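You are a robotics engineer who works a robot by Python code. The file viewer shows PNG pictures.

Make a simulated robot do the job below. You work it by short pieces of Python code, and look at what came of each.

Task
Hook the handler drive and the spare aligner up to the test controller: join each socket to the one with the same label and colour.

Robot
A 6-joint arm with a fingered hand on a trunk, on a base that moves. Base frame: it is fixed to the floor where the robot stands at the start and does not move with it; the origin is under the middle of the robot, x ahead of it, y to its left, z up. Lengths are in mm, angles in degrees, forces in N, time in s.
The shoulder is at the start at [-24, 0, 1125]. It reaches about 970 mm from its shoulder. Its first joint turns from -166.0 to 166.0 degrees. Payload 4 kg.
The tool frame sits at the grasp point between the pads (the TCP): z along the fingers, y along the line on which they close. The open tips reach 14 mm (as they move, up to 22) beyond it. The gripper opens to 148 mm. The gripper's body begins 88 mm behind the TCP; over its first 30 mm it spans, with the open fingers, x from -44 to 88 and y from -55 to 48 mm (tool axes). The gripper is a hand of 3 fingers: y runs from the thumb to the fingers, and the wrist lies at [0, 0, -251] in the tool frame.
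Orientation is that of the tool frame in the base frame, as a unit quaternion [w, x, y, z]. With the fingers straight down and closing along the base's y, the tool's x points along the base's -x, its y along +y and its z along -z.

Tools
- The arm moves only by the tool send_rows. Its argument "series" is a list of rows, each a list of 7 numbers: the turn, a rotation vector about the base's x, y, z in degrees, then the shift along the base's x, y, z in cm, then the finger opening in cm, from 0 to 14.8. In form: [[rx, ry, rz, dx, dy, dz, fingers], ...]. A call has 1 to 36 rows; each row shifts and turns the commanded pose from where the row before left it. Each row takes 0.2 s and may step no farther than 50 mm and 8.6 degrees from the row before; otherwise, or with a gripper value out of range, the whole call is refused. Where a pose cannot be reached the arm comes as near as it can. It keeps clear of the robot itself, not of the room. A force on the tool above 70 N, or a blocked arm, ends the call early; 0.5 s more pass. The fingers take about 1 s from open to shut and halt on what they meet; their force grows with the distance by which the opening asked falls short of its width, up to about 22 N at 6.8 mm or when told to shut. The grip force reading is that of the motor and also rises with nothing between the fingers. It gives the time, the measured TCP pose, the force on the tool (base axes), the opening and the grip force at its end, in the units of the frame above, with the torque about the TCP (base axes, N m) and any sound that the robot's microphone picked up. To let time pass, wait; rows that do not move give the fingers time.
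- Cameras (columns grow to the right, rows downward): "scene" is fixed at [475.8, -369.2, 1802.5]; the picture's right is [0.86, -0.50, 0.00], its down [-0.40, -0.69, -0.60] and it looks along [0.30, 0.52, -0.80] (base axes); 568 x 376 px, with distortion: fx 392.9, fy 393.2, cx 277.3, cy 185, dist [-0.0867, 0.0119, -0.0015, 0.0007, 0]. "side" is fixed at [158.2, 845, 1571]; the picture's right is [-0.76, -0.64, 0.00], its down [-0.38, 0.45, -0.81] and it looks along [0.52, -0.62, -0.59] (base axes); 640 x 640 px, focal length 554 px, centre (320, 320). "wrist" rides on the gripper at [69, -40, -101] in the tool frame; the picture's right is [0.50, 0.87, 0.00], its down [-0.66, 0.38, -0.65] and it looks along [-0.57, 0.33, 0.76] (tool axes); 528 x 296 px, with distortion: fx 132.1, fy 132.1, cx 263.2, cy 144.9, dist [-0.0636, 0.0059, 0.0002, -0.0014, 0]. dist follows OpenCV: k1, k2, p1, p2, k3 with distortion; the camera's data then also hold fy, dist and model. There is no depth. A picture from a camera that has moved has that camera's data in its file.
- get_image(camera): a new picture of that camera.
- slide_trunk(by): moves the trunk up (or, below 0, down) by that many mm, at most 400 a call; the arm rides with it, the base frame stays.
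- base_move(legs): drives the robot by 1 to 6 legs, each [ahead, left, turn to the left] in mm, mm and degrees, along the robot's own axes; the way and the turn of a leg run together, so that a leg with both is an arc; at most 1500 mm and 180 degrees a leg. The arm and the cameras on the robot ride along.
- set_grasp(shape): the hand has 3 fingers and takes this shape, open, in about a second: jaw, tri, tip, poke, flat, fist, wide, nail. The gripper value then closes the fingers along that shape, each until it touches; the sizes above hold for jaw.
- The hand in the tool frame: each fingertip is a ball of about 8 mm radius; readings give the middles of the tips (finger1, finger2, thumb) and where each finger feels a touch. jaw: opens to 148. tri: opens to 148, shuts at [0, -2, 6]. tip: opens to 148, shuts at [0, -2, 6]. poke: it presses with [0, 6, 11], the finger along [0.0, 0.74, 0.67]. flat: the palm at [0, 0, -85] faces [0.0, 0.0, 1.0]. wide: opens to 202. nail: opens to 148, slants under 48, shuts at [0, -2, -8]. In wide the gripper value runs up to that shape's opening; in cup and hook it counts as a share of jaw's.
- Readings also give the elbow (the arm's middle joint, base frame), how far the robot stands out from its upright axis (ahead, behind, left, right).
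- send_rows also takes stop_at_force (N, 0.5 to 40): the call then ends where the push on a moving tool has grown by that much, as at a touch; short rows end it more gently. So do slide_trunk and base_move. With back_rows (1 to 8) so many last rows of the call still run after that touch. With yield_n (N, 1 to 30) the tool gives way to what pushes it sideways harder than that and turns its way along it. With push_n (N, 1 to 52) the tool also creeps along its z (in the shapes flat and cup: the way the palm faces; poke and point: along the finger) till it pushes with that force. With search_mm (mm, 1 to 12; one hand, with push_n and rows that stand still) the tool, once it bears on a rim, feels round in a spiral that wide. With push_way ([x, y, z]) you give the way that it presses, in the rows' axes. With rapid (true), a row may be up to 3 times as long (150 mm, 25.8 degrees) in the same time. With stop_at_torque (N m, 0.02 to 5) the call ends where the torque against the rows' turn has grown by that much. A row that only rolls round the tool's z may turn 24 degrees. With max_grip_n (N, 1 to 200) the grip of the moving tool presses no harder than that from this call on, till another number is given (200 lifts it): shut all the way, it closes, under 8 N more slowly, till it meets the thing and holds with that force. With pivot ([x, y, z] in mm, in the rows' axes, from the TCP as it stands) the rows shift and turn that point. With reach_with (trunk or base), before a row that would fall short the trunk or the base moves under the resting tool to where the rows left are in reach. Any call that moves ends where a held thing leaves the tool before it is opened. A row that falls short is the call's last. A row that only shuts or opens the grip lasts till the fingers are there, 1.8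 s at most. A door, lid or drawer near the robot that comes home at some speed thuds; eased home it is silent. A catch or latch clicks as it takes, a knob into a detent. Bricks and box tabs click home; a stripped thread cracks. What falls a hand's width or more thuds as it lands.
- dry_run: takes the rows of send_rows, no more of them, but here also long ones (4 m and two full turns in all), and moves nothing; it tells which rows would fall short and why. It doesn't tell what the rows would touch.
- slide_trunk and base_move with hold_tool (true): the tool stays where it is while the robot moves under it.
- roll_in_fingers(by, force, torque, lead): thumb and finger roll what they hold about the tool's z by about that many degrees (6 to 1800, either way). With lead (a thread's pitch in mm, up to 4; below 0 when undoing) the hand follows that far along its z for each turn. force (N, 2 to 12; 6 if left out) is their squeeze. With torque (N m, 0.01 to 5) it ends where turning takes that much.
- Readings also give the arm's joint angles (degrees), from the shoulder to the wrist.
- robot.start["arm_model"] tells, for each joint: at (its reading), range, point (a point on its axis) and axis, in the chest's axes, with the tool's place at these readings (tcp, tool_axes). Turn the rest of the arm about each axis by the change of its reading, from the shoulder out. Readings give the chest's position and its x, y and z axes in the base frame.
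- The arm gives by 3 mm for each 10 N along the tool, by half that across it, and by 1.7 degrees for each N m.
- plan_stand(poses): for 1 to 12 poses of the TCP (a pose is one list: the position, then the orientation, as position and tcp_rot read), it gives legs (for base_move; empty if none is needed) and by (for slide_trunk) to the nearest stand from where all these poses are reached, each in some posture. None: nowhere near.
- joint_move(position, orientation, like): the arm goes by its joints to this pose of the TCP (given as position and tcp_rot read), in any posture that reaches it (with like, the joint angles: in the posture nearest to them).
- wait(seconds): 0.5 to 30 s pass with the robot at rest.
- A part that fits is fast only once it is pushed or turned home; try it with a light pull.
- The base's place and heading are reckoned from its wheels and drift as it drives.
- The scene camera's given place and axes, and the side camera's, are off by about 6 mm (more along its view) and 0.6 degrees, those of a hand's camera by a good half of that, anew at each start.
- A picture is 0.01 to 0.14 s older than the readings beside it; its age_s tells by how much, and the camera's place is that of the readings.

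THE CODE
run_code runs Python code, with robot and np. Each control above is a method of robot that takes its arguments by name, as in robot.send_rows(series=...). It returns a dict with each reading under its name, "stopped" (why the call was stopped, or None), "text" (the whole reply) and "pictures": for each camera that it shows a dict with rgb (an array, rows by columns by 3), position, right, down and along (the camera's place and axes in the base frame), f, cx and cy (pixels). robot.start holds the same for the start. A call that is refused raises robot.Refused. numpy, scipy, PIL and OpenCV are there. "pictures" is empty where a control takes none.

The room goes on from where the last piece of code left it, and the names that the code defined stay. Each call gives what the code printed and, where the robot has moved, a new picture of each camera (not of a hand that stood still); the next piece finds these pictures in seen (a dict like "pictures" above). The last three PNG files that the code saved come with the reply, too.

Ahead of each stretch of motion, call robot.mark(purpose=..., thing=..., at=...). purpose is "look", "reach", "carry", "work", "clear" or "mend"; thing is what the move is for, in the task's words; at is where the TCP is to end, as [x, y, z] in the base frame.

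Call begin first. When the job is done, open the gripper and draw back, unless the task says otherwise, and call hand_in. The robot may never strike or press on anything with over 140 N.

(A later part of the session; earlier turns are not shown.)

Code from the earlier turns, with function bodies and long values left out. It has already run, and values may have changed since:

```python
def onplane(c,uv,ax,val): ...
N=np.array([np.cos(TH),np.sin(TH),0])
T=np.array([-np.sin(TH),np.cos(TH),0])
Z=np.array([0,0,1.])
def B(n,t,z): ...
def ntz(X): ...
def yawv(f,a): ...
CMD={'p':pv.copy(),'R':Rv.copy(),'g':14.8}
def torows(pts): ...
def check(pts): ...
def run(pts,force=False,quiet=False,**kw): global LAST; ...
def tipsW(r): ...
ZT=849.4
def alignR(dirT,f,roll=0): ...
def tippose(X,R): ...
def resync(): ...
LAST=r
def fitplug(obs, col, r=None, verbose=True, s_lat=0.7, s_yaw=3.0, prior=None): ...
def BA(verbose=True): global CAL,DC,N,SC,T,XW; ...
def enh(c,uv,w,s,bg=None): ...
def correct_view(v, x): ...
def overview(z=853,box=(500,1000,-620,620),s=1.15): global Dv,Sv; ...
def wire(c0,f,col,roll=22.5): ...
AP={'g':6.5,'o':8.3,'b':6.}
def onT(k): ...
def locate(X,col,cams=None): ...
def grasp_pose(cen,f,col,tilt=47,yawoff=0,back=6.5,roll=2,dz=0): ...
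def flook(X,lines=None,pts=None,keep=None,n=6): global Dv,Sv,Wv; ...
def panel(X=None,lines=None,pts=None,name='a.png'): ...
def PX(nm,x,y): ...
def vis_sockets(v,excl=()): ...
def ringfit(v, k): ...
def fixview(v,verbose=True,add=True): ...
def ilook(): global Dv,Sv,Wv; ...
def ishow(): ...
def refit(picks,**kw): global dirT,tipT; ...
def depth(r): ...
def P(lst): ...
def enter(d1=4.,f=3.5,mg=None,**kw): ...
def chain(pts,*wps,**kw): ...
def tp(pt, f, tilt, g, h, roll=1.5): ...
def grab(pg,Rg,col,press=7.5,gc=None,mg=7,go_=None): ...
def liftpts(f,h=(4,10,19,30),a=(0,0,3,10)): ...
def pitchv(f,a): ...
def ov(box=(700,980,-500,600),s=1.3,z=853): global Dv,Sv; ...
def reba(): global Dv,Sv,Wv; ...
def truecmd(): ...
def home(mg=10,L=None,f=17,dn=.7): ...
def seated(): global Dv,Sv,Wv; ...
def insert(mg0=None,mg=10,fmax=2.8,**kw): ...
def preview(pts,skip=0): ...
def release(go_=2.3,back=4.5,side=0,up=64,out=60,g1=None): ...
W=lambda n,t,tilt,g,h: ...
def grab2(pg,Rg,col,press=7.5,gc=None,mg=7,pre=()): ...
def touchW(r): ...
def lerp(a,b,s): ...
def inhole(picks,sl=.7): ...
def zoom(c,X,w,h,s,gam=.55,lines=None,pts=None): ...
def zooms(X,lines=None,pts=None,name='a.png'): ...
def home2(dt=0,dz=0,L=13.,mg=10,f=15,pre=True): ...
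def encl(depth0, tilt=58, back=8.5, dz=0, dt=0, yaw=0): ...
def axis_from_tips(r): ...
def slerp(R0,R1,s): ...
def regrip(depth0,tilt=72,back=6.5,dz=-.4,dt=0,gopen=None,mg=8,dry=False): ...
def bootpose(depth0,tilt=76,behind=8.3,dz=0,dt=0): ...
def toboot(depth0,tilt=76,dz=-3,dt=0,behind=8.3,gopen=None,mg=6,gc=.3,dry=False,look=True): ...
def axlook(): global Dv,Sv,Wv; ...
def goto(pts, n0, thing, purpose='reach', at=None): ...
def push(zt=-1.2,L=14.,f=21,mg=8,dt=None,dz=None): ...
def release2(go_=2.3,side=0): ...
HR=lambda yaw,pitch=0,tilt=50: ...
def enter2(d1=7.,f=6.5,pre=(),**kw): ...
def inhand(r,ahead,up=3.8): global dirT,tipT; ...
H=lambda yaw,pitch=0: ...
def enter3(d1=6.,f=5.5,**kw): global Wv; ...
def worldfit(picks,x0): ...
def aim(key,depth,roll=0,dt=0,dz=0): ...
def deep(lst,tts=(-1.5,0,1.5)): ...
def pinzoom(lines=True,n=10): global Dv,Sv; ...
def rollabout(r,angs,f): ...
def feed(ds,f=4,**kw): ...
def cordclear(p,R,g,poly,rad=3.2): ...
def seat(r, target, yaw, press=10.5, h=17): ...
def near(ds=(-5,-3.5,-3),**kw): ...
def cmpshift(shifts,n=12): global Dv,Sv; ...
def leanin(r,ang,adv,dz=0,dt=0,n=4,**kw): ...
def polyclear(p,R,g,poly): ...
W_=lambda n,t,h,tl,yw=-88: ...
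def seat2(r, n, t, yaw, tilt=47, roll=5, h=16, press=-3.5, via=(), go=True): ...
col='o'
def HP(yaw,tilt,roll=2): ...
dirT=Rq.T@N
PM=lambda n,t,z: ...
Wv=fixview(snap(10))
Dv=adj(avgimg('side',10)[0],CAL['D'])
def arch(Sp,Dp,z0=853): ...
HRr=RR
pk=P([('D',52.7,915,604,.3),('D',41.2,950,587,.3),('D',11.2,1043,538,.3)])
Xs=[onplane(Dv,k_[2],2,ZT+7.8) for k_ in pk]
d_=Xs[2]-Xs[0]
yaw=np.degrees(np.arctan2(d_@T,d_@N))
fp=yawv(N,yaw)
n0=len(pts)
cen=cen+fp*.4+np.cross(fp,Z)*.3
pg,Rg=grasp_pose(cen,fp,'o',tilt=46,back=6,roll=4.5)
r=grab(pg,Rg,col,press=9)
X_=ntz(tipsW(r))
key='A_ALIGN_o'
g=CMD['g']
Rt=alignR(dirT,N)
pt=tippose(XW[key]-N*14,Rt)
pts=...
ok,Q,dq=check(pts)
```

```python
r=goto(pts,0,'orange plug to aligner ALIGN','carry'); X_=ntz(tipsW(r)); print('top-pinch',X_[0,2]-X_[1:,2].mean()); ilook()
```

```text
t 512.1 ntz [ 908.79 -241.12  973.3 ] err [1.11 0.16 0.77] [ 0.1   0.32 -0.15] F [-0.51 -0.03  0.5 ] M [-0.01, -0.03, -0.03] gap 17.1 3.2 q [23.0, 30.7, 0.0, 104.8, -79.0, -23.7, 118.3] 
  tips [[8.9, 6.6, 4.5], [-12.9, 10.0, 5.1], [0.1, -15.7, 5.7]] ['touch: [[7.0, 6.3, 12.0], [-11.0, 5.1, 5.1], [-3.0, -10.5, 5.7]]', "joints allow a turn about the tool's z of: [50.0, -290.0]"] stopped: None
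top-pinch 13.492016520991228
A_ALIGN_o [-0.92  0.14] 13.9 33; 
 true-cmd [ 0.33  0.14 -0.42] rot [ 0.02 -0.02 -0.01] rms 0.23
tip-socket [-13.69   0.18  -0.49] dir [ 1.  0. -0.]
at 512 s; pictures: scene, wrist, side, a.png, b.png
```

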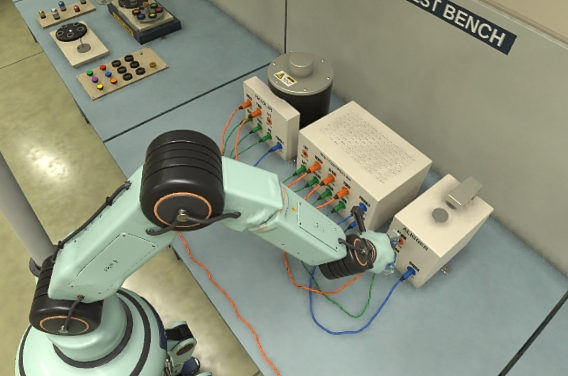

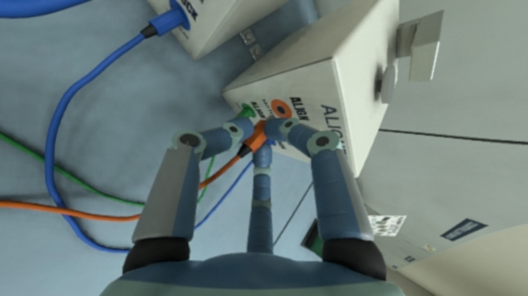

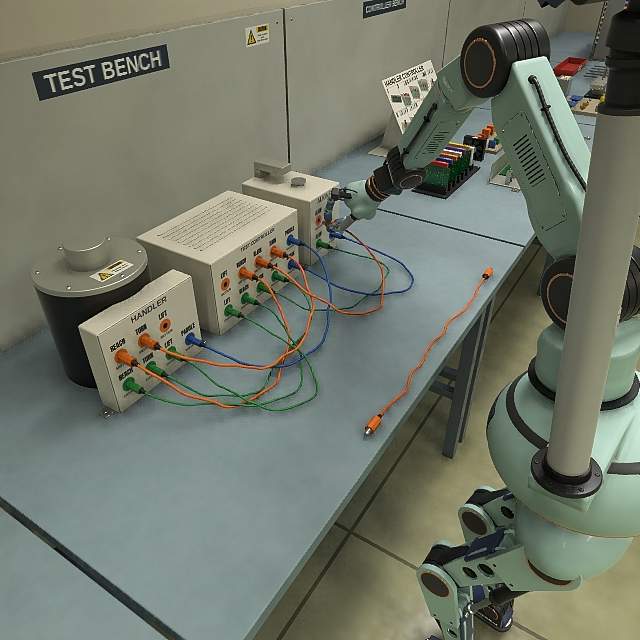

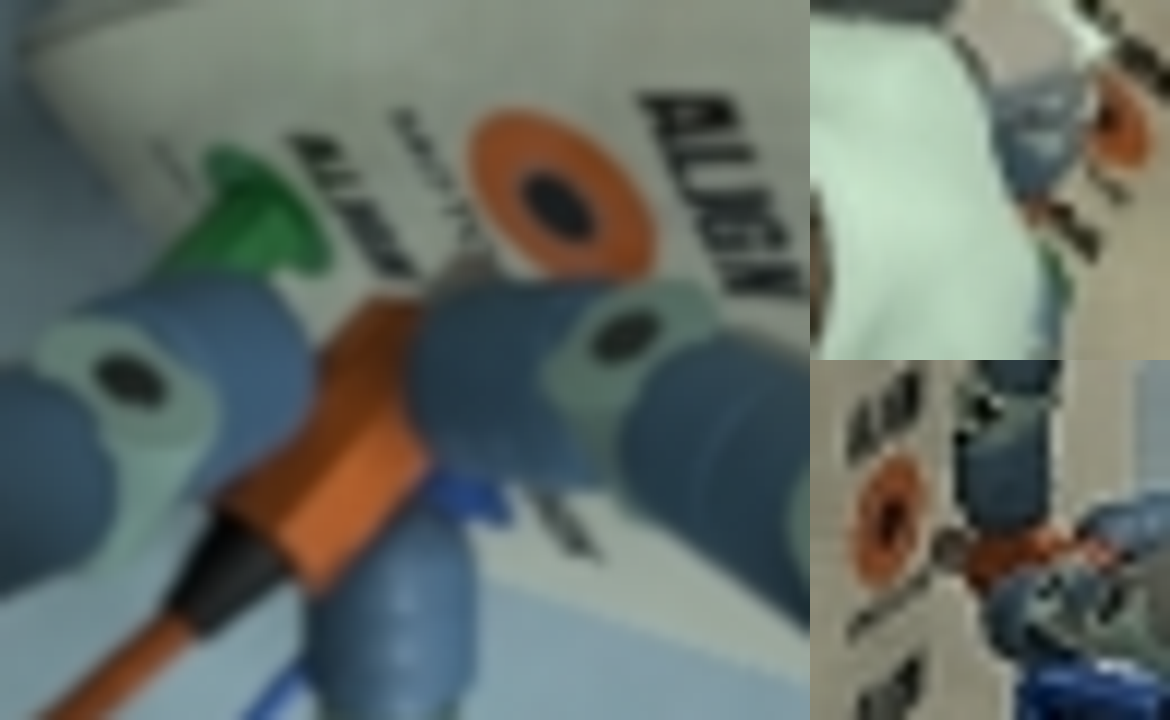

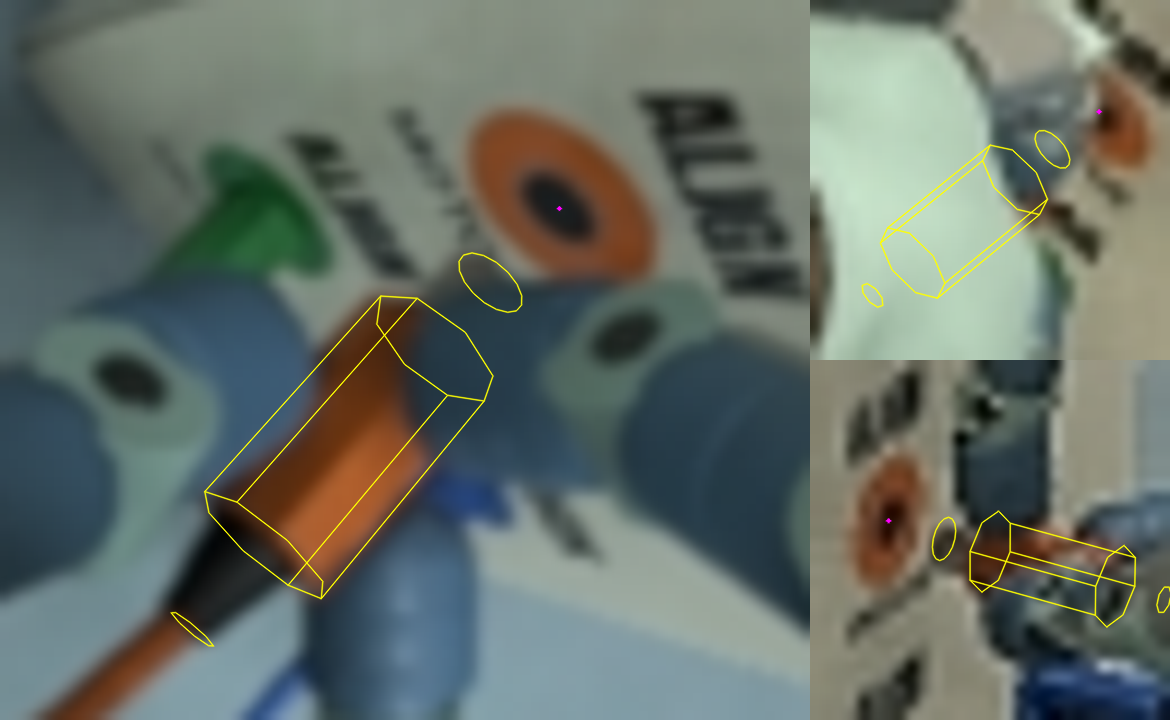

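```python
refit(P([('W',52.7,185,622,.3),('W',41.2,259,541,.4),('W',0,479,284,.3),('D',0,942,546,.4)])); ishow()
```

```text
tip [ 9.9   7.56 30.38] tilt 48.5 yaw 1.7 pinch behind tip 31.5 lat 0.0 up 2.1 res [ 0.3  0.2 -0.4 -0.4  0.1 -0.1  0.5  0.   0.1  0.4  0.2] 
 world tip [ 938.42 -242.7   959.83] dir [ 1.   -0.03 -0.05]
tip-socket [-13.85   0.06  -2.23]
tip-socket [-13.85   0.06  -2.23] dir [ 1.   -0.03 -0.05]
at 512 s; pictures: a.png, b.png
```

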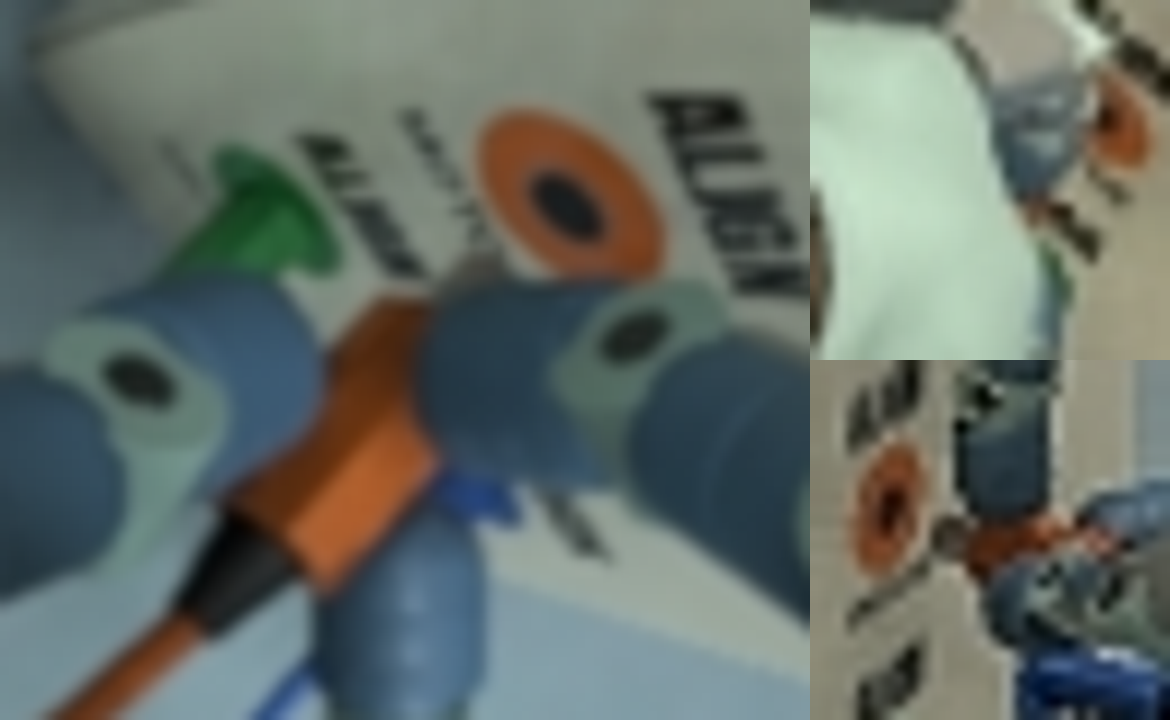

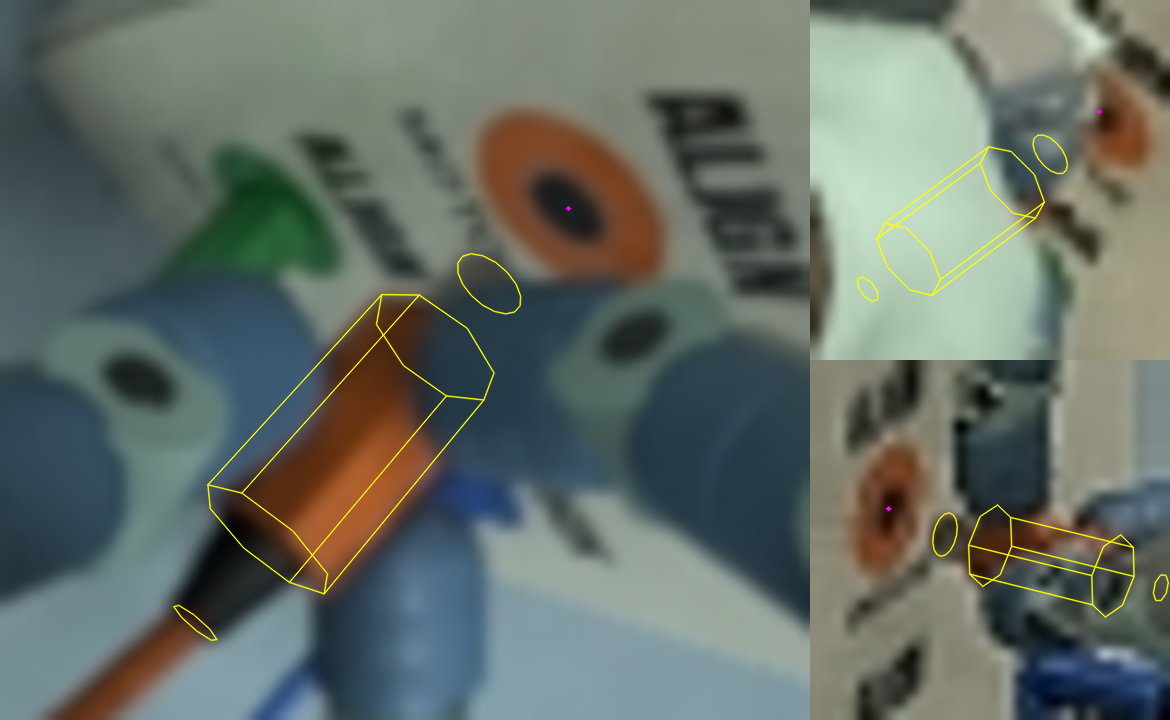

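```python
r=near((-7.5,-3.6),dz=-.3)
```

```text
t 513.0 ntz [ 917.5  -241.67  972.6 ] err [-0.2   0.39 -0.02] [-0.26  0.2   0.14] F [-0.35 -0.36 -0.8 ] M [-0.02, 0.01, 0.0] gap 16.0 2.8 q [23.4, 31.9, 0.0, 104.1, -74.6, -26.5, 112.3] 
  tips [[10.1, 5.4, 5.2], [-14.1, 9.9, 5.2], [0.1, -15.7, 5.7]] ['touch: [[5.6, 7.2, 13.0], [-11.1, 4.5, 4.6], [-3.1, -9.9, 6.0]]', "joints allow a turn about the tool's z of: [60.0, -280.0]"] stopped: None
A_ALIGN_o [0.28 0.62] 13.8 24; 
 true-cmd [-0.55  0.14 -0.24] rot [-0.01 -0.01 -0.  ] rms 0.13
tip-socket [-4.18  0.19 -0.61] dir [ 1.  0. -0.]
at 513 s; pictures: scene, wrist, side, b.png, a.png
```

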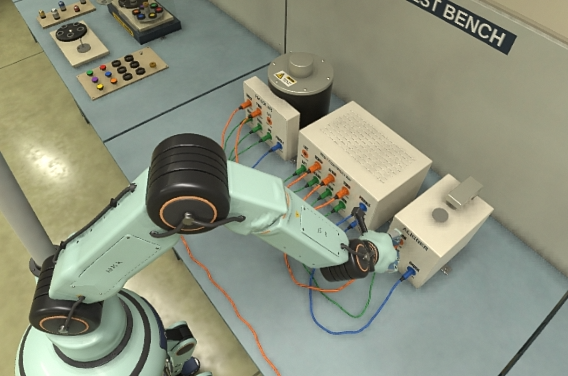

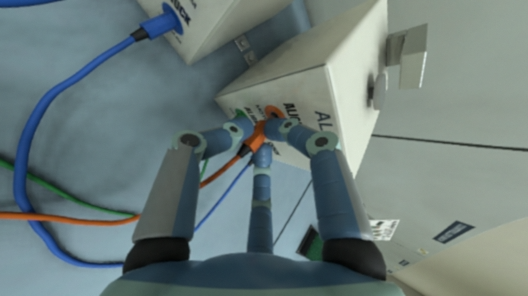

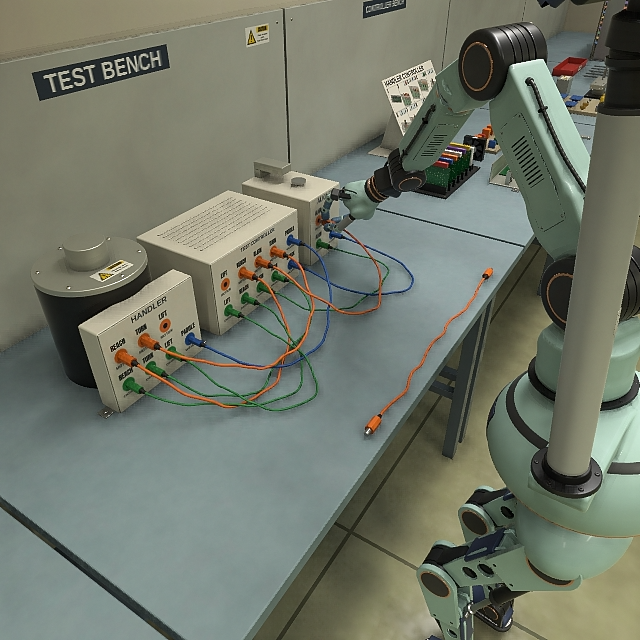

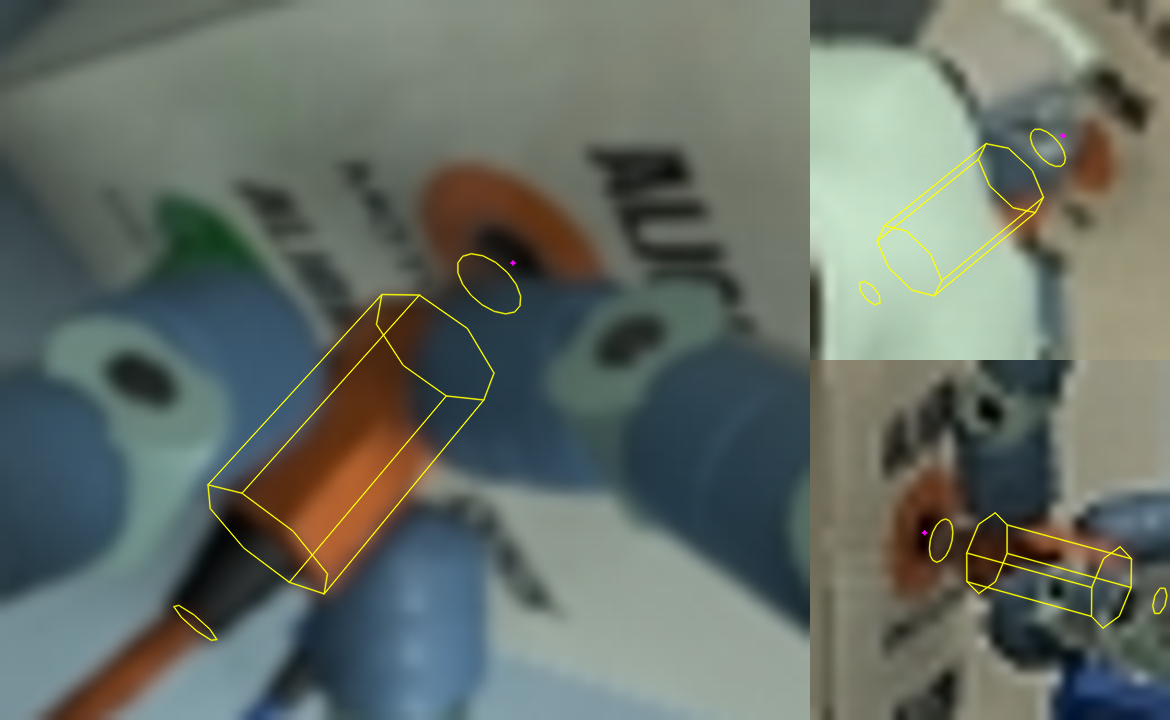

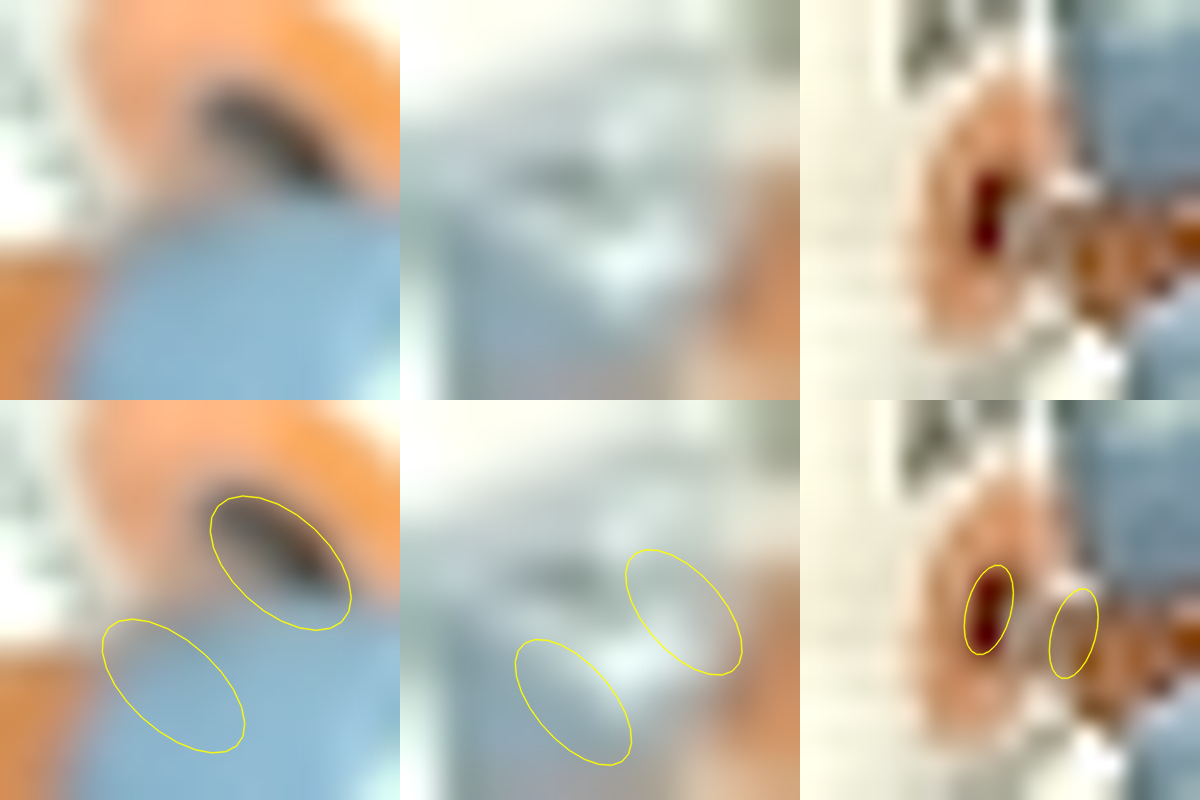

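```python
r=feed((-2.6,-.9,.8,2.4,4,5.4,6.6,7.5,7.5),f=6,dz=-.2)
print(ntz(Wv['p']+np.array(LAST['fingertips'])@Wv['R'].T-XW[key]))
```

```text
t 515.1 ntz [ 927.97 -241.85  975.7 ] err [-0.83  0.21  2.98] [ 0.04 -0.13 -0.23] F [-3.88 -1.1   2.5 ] M [0.01, 0.03, -0.04] gap 16.7 7.4 q [22.8, 32.8, 0.0, 102.1, -75.6, -25.9, 114.4] 
  tips [[9.8, 4.7, 4.4], [-13.6, 8.0, 5.5], [0.1, -15.7, 5.7]] ['touch: [[7.3, 5.2, 13.4], [-11.5, 4.5, 4.6], [-2.6, -11.4, 6.8]]', "joints allow a turn about the tool's z of: [60.0, -280.0]"] stopped: None

 true-cmd [-0.86 -0.31  0.82] rot [0. 0. 0.] rms None
hand says [ 6.65 -0.36  0.63]
[[-13.88   1.5   16.69]
 [-24.99 -13.35   2.  ]
 [-25.56  14.02   1.9 ]]
at 515 s; pictures: scene, wrist, side, a.png
```

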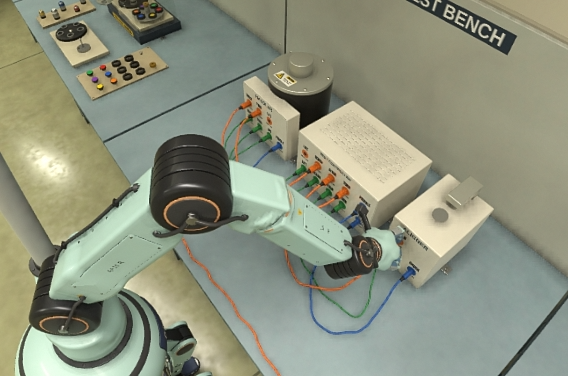

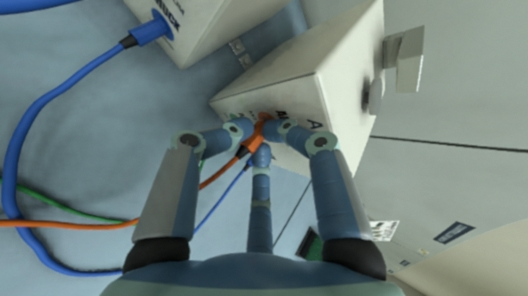

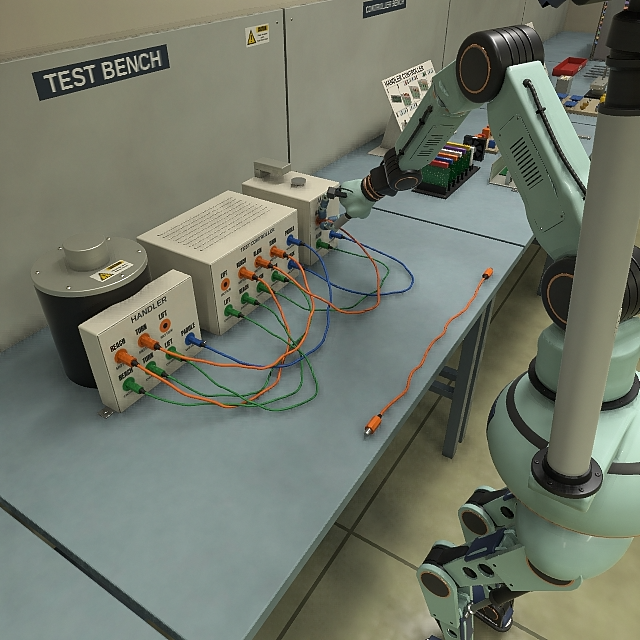

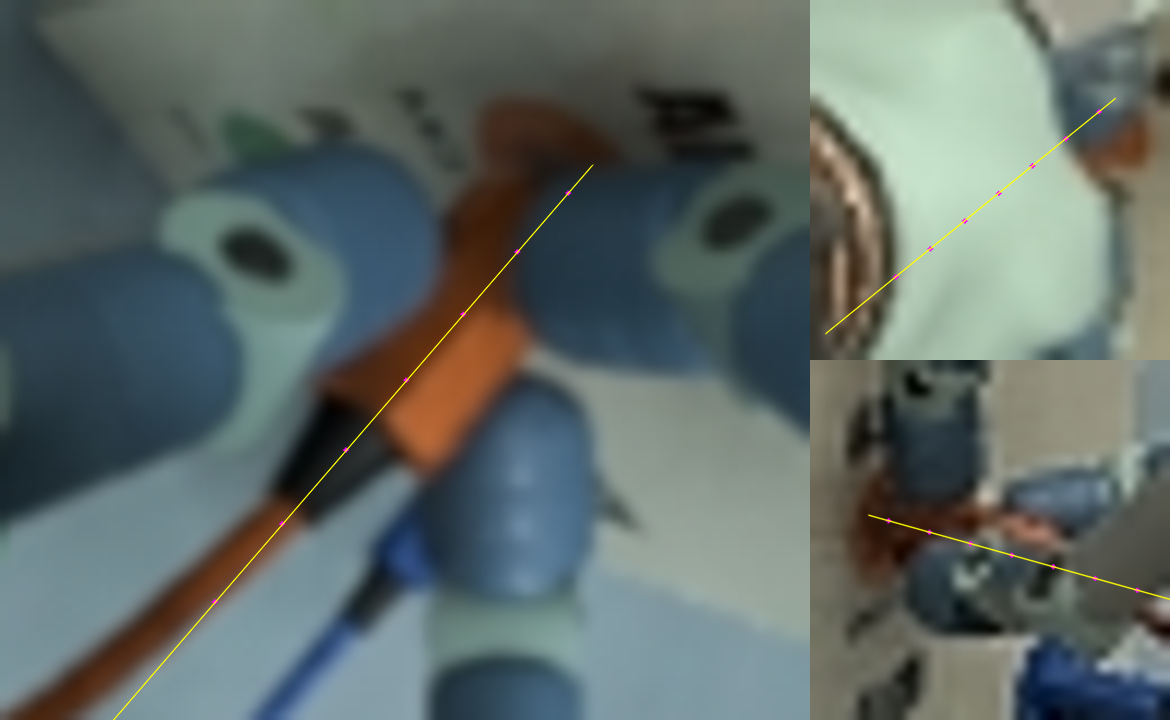

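```python
deep([('W',52.7,292,507,.3),('W',41.2,365,429,.5)])
r=toboot(5.0,tilt=76,dz=-2.0,dt=.4,behind=9,mg=5.5,gc=.5)
```

```text
rear t -1.5 depth 5.0 rear z -2.8 [ 0.1  0.4 -0.2 -0.8]
rear t 0 depth 4.6 rear z -0.4 [-0.   0.5 -0.1 -0.9]
rear t 1.5 depth 4.0 rear z 2.1 [-0.1  0.5  0.  -1. ]
shift [-24.25   0.01 -11.32]
True 19.027228180360794 [ 26.  42. 115. -38. -64.  73.] ((27.8, 'A', 5), (86.9, 11))
t 518.3 ntz [ 903.9  -241.48  964.1 ] err [0.21 0.88 1.88] [ 0.01 -0.27 -0.33] F [ 0.02 -0.61  2.2 ] M [-0.02, -0.01, -0.02] gap 13.4 5.4 q [26.4, 41.9, 0.0, 114.7, -36.8, -64.6, 72.9] 
  tips [[10.0, 6.0, 4.6], [-10.5, 6.0, 3.5], [-0.1, -11.6, 5.0]] ['mean force: [0.56, -0.01, 1.54]', 'touch: [[6.9, 3.7, 9.1], [-5.5, 0.5, 4.9], [-1.4, -6.0, 5.2]]', "joints allow a turn about the tool's z of: [100.0, -240.0]"] stopped: None
[[914.6, -241.3, 969.5], [907.6, -244.7, 958.6], [908.0, -237.0, 958.8]]

 true-cmd [ 0.1  -0.42  0.22] rot [-0.02 -0.01 -0.  ] rms 0.19
tips [[-41.2, -0.2, 10.6], [-46.6, -10.5, -6.4], [-45.0, 10.0, -6.5]] circumcentre t,z [-0.2 -1. ] radius 11.6
at 518 s; pictures: scene, wrist, side, a.png
```

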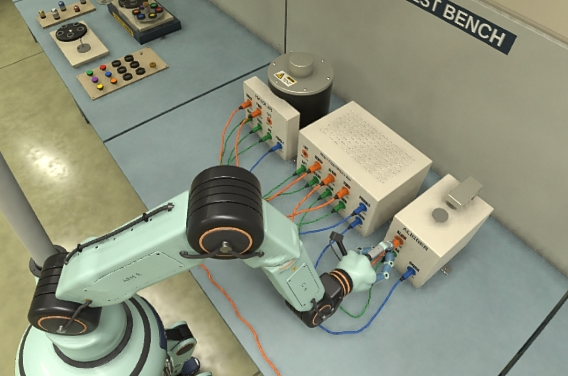

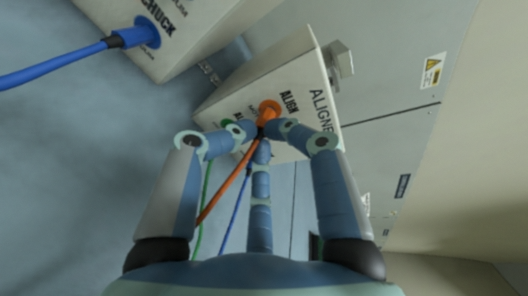

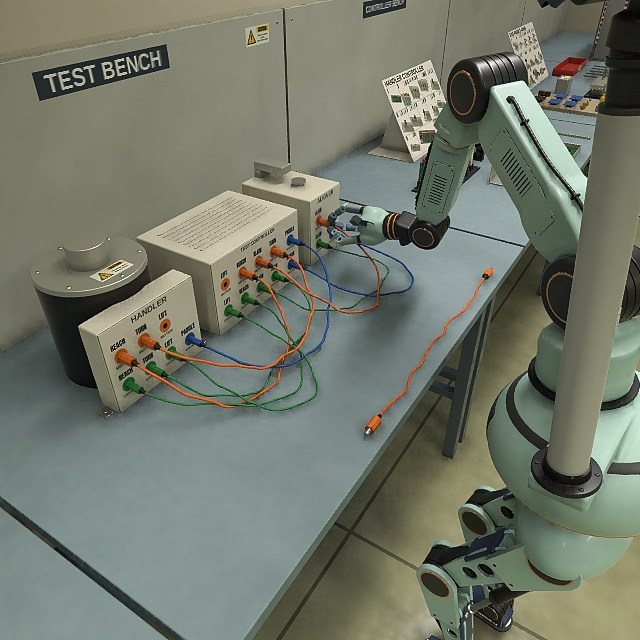

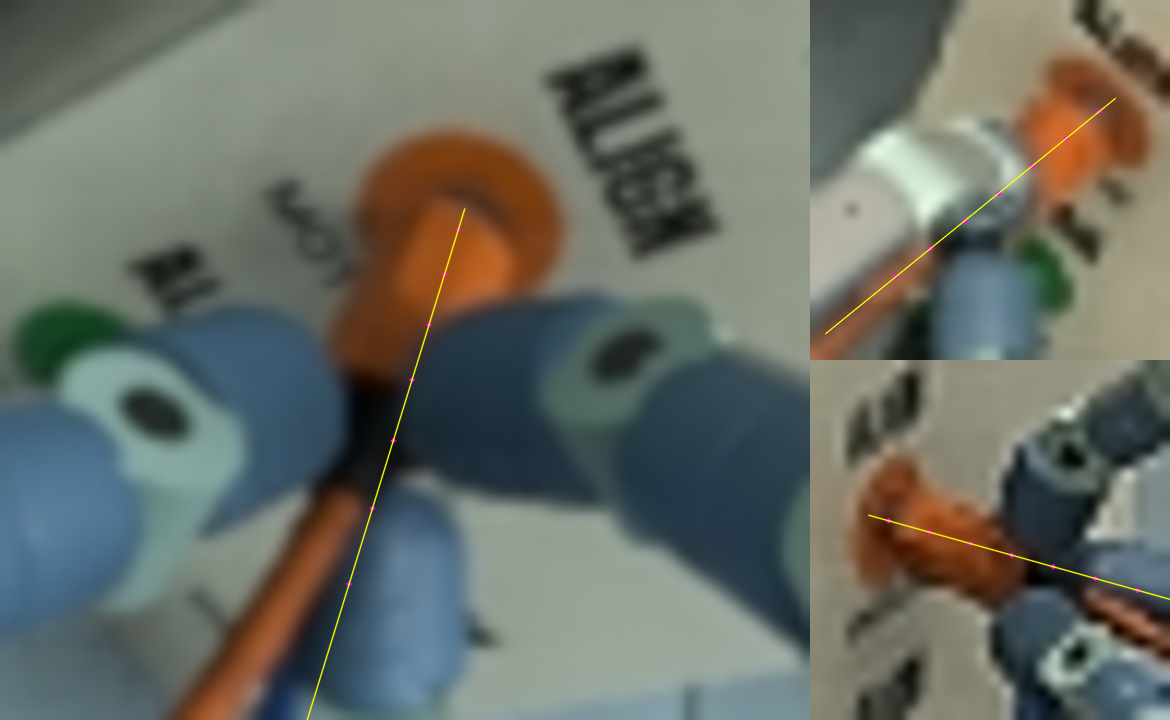

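```python
r=push(dt=.1,dz=4.2,L=16.5,f=25)
```

```text
correct 0.1 4.2
t 520.5 ntz [ 911.63 -243.31  968.7 ] err [-8.56 -1.05  2.28] [ 0.15 -0.27 -0.68] F [-19.48  -0.85   2.8 ] M [0.02, 0.01, -0.02] gap 12.7 7.8 q [25.8, 41.8, 0.0, 113.3, -36.7, -63.0, 73.9] 
  tips [[7.9, 5.0, 3.4], [-10.0, 4.5, 4.0], [-0.1, -11.6, 5.0]] ['touch: [[5.3, 2.3, 10.4], [-6.9, 3.3, 8.5], [-0.7, -7.2, 6.2]]', "joints allow a turn about the tool's z of: [90.0, -240.0]", 'heard: snap'] stopped: None
depth [-8.22 -2.55 11.44] tips [[-35.1, -1.0, 14.9], [-38.4, -9.5, -0.5], [-37.1, 9.4, -0.2]]

 true-cmd [-3.15 -0.96  0.69] rot [0. 0. 0.] rms None
tips [[-29.7, -0.9, 13.3], [-32.9, -9.4, -2.1], [-31.7, 9.5, -1.8]] circumcentre t,z [0.  2.8] radius 10.6
SNAP 18
at 521 s; pictures: scene, wrist, side, a.png
```

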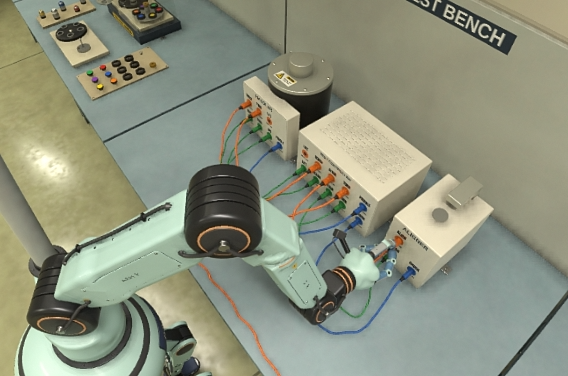

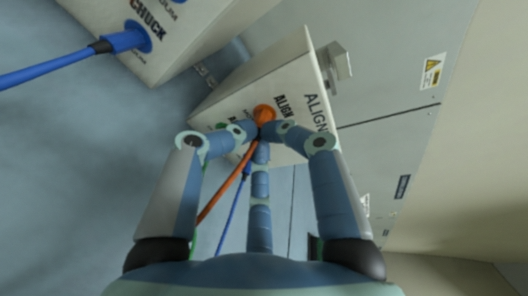

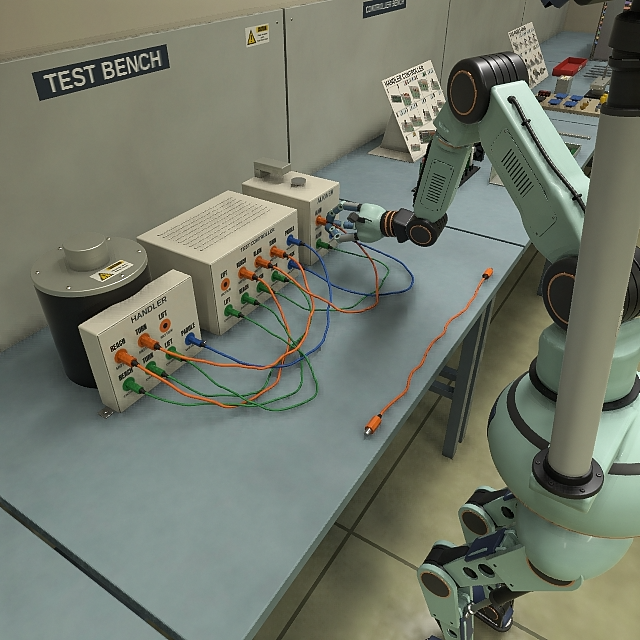

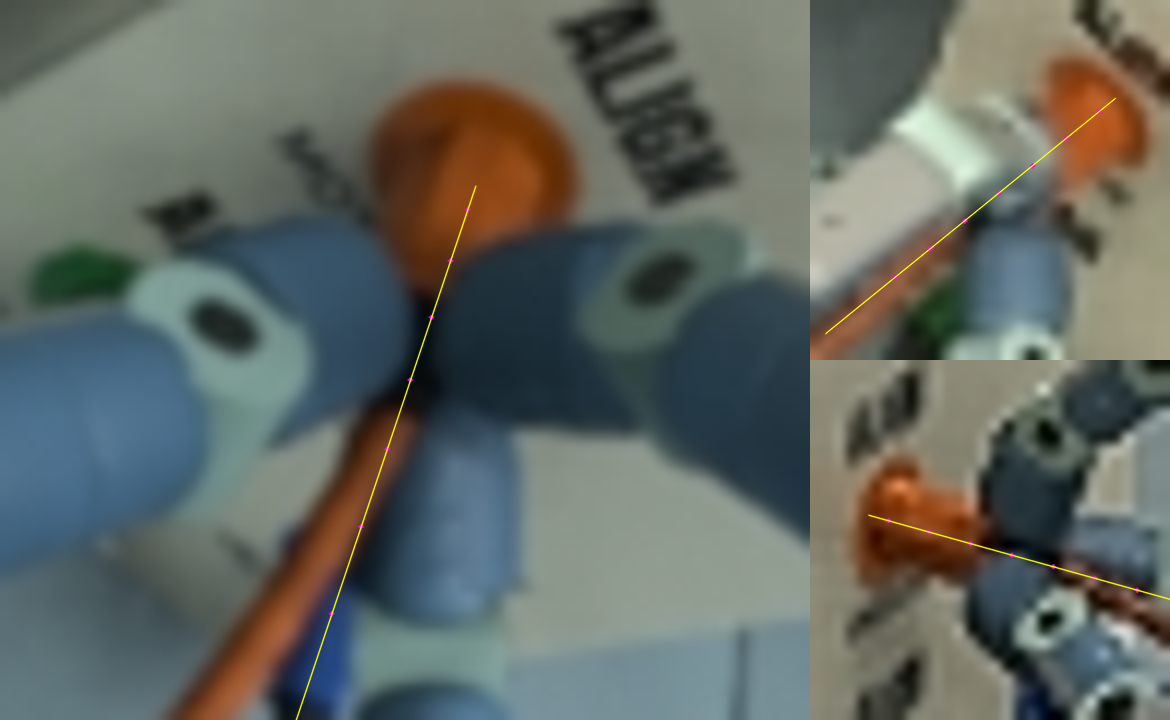

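```python
ov((500,980,-480,420),s=1.25)
cen=locate(B(553,198,857),'o',cams=(Dv,)); fp=yawv(N,90); panel(cen,lines=wire(cen,fp,'o'),name='b.png')
pg,Rg=grasp_pose(cen,fp,'o',tilt=46,back=6,roll=4.5)
pts=release2(2.3); n0=len(pts)
pts=chain(pts,(B(860,-205,1035),HR(14,0,66),2.6),(B(770,-40,1030),HR(52,0,55),2.6),(B(620,140,955),HR(84,0,48),2.6),(pg+Z*42-fp*8+N*6,Rg,2.6),(pg+Z*19,Rg,2.6),step=42,astep=7.5); preview(pts)
ok,Q,dq=check(pts); print(Q.round(0))
print(robot.dry_run(series=torows(pts+[(pg-Z*9,Rg,1.3)]))['text'])
```

```text
[554.68 196.33 858.  ] 
rows 25 ok True dq 10 qmin [  -8.   17.  113. -108.  -63.   65.] qmax [ 31.  42. 146. -37. -45.  99.] box (20.9, 'A', 5) end ((317.3, 'C', 4), (17.7, 9)) table (17.7, 9)
[[  26.   42.  113.  -37.  -63.   74.]
 [  26.   42.  113.  -38.  -63.   74.]
 [  26.   41.  114.  -38.  -63.   74.]
 [  27.   38.  116.  -39.  -62.   75.]
 [  28.   34.  118.  -40.  -62.   77.]
 [  28.   33.  119.  -44.  -60.   78.]
 [  30.   30.  119.  -53.  -57.   83.]
 [  31.   27.  118.  -63.  -55.   90.]
 [  31.   26.  118.  -72.  -55.   94.]
 [  31.   24.  119.  -78.  -56.   95.]
 [  30.   23.  120.  -85.  -57.   96.]
 [  29.   21.  121.  -91.  -58.   97.]
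 [  27.   20.  122.  -96.  -59.   98.]
 [  25.   19.  122. -101.  -60.   99.]
 [  23.   18.  124. -105.  -60.   98.]
 [  21.   18.  127. -106.  -60.   94.]
 [  18.   17.  130. -107.  -59.   91.]
 [  15.   17.  133. -108.  -57.   88.]
 [  12.   17.  136. -108.  -56.   86.]
 [   8.   17.  138. -108.  -54.   83.]
 [   4.   17.  140. -107.  -52.   81.]
 [  -0.   19.  143. -105.  -49.   78.]
 [  -4.   21.  145. -102.  -47.   74.]
 [  -7.   25.  146.  -96.  -45.   68.]
 [  -8.   27.  146.  -93.  -45.   65.]]
every row is in reach
fingertips at the last pose, as now bent (base frame): [[525.0, 272.0, 868.0], [534.0, 264.0, 855.0], [515.0, 262.0, 856.0]]
at 521 s; pictures: scene, wrist, side, c.png, b.png
```

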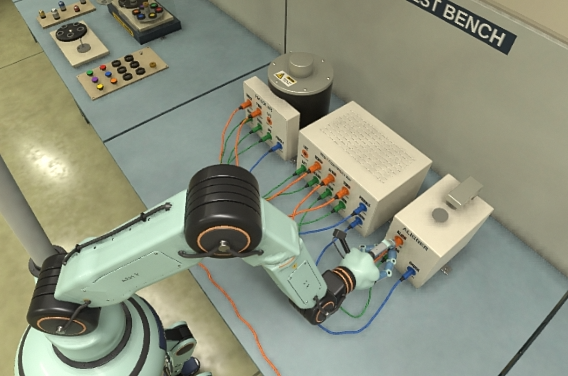

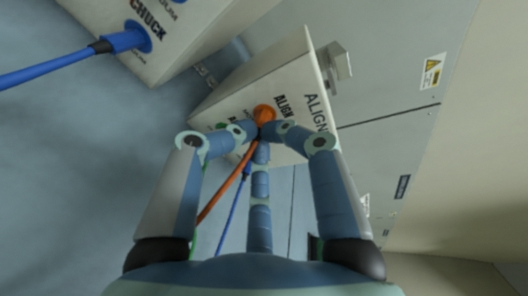

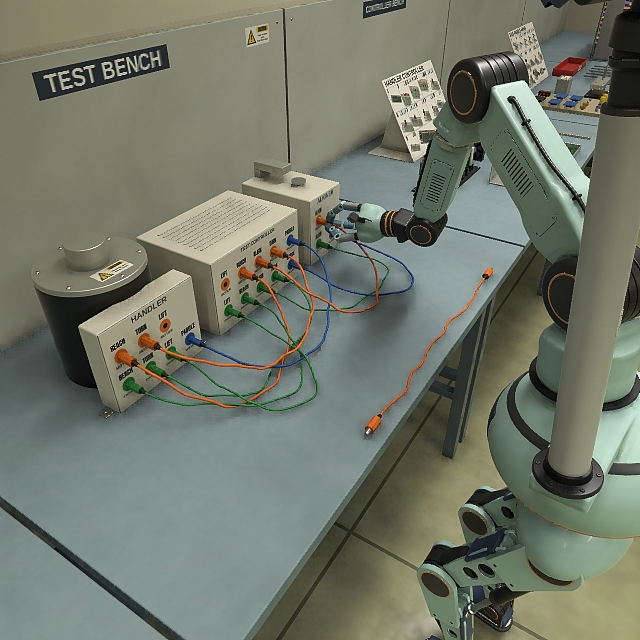

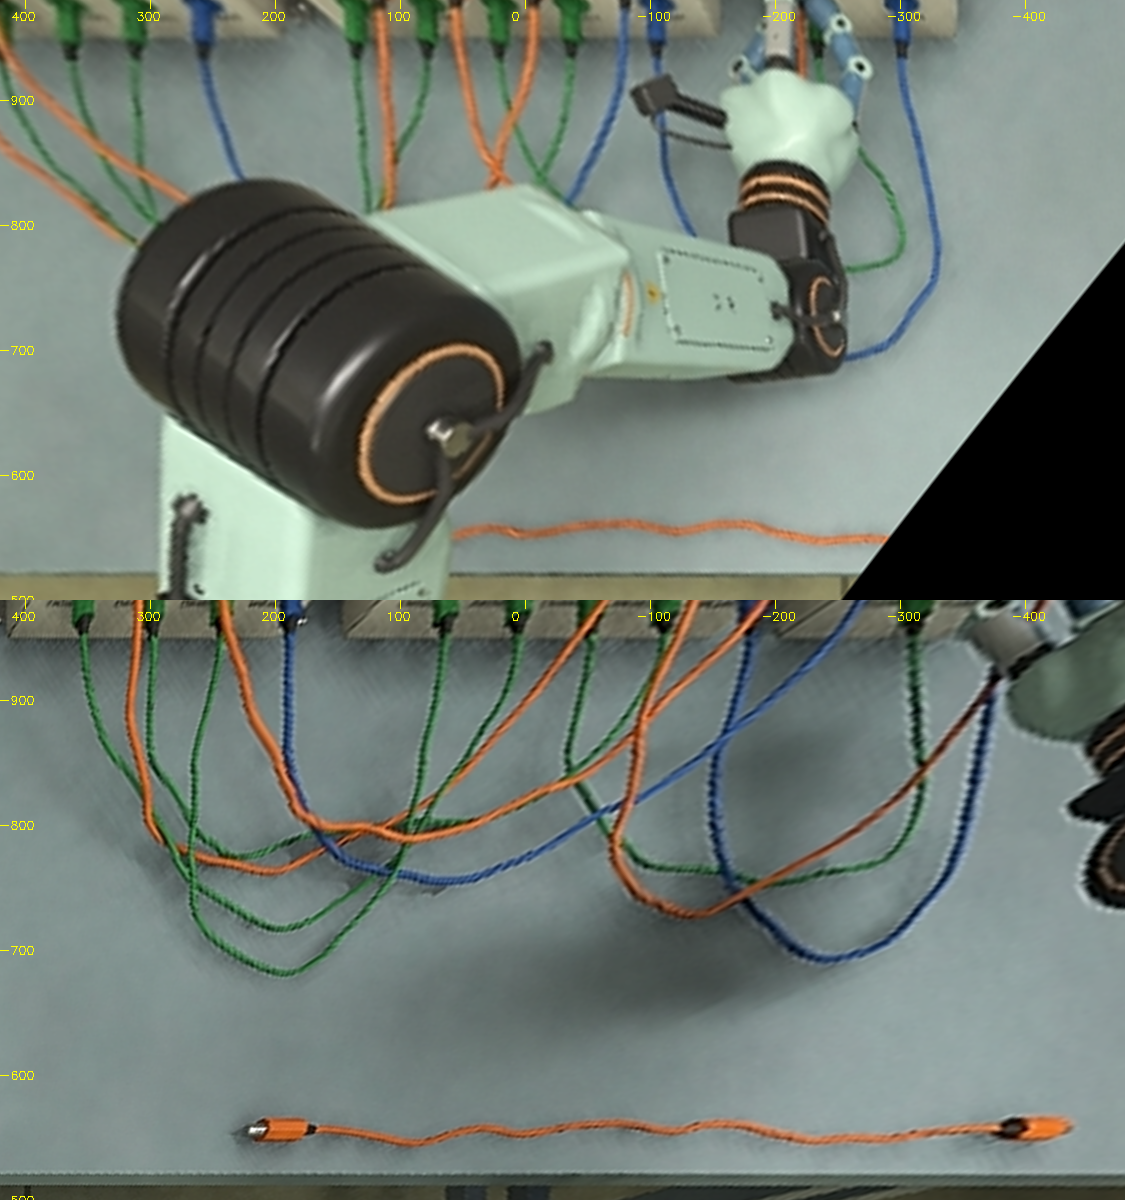

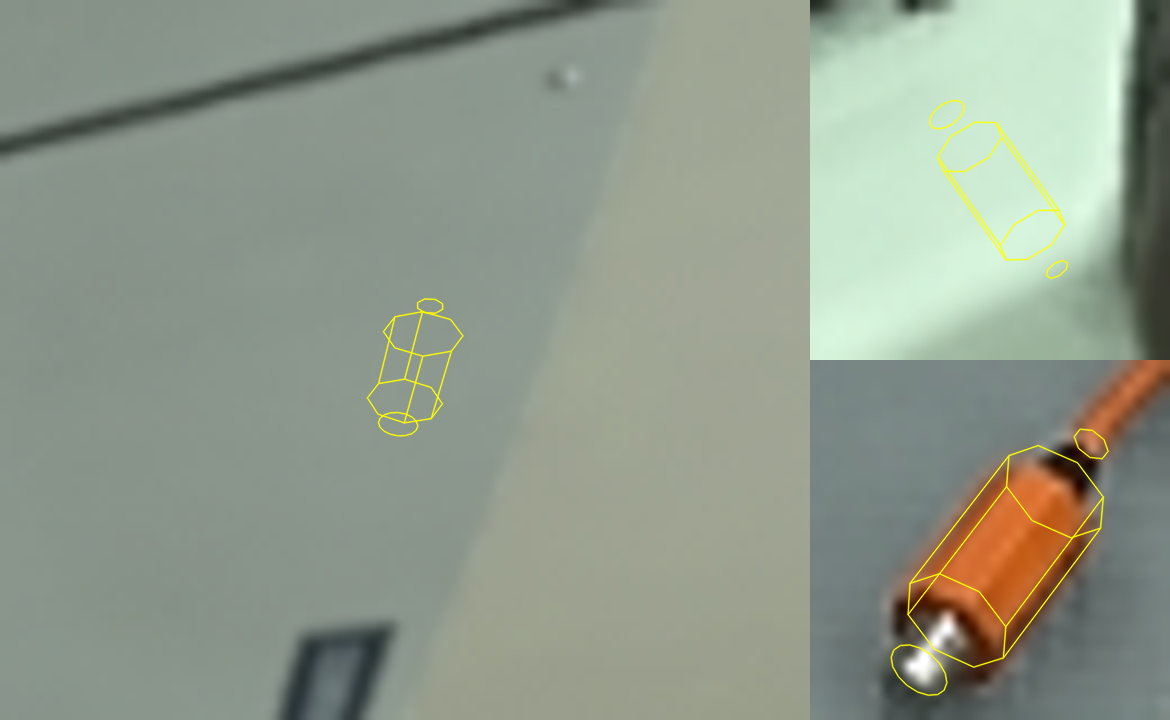

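```python
cen=B(554.2,199.3,cen[2]); fp=yawv(N,90)
pg,Rg=grasp_pose(cen,fp,'o',tilt=46,back=6,roll=4.5,yawoff=3)
pts=release2(2.3); n0=len(pts)
pts=chain(pts,(B(860,-205,1035),HR(14,0,66),2.6),(B(770,-40,1030),HR(52,0,55),2.6),(B(620,140,955),HR(86,0,48),2.6),(pg+Z*42-fp*8+N*6,Rg,2.6),(pg+Z*19,Rg,2.6),step=42,astep=7.5); preview(pts)
run(pts[:n0+1],quiet=True); r=goto(pts[n0+1:],0,'orange lead for LIFT',at=pg)
flook(cen,lines=wire(cen,fp,col))
```

```text
rows 25 ok True dq 10 qmin [  -9.   17.  113. -109.  -63.   67.] qmax [ 31.  42. 145. -37. -45.  99.] box (20.9, 'A', 5) end ((308.4, 'C', 4), (17.7, 9)) table (17.7, 9)
t 526.5 ntz [554.07 193.77 891.  ] err [-0.85 -0.92  1.02] [-0.14 -0.1   0.1 ] F [-0.87 -0.49 -0.4 ] M [-0.01, 0.01, -0.03] gap 26.3 0.2 q [-8.6, 27.5, 0.0, 145.5, -95.6, -44.9, 65.6] 
  tips [[18.3, 9.9, 6.4], [-17.9, 10.7, 5.8], [-0.1, -21.5, 6.2]] ["joints allow a turn about the tool's z of: [100.0, -230.0]"] stopped: None
at 526 s; pictures: scene, wrist, side, a.png
```

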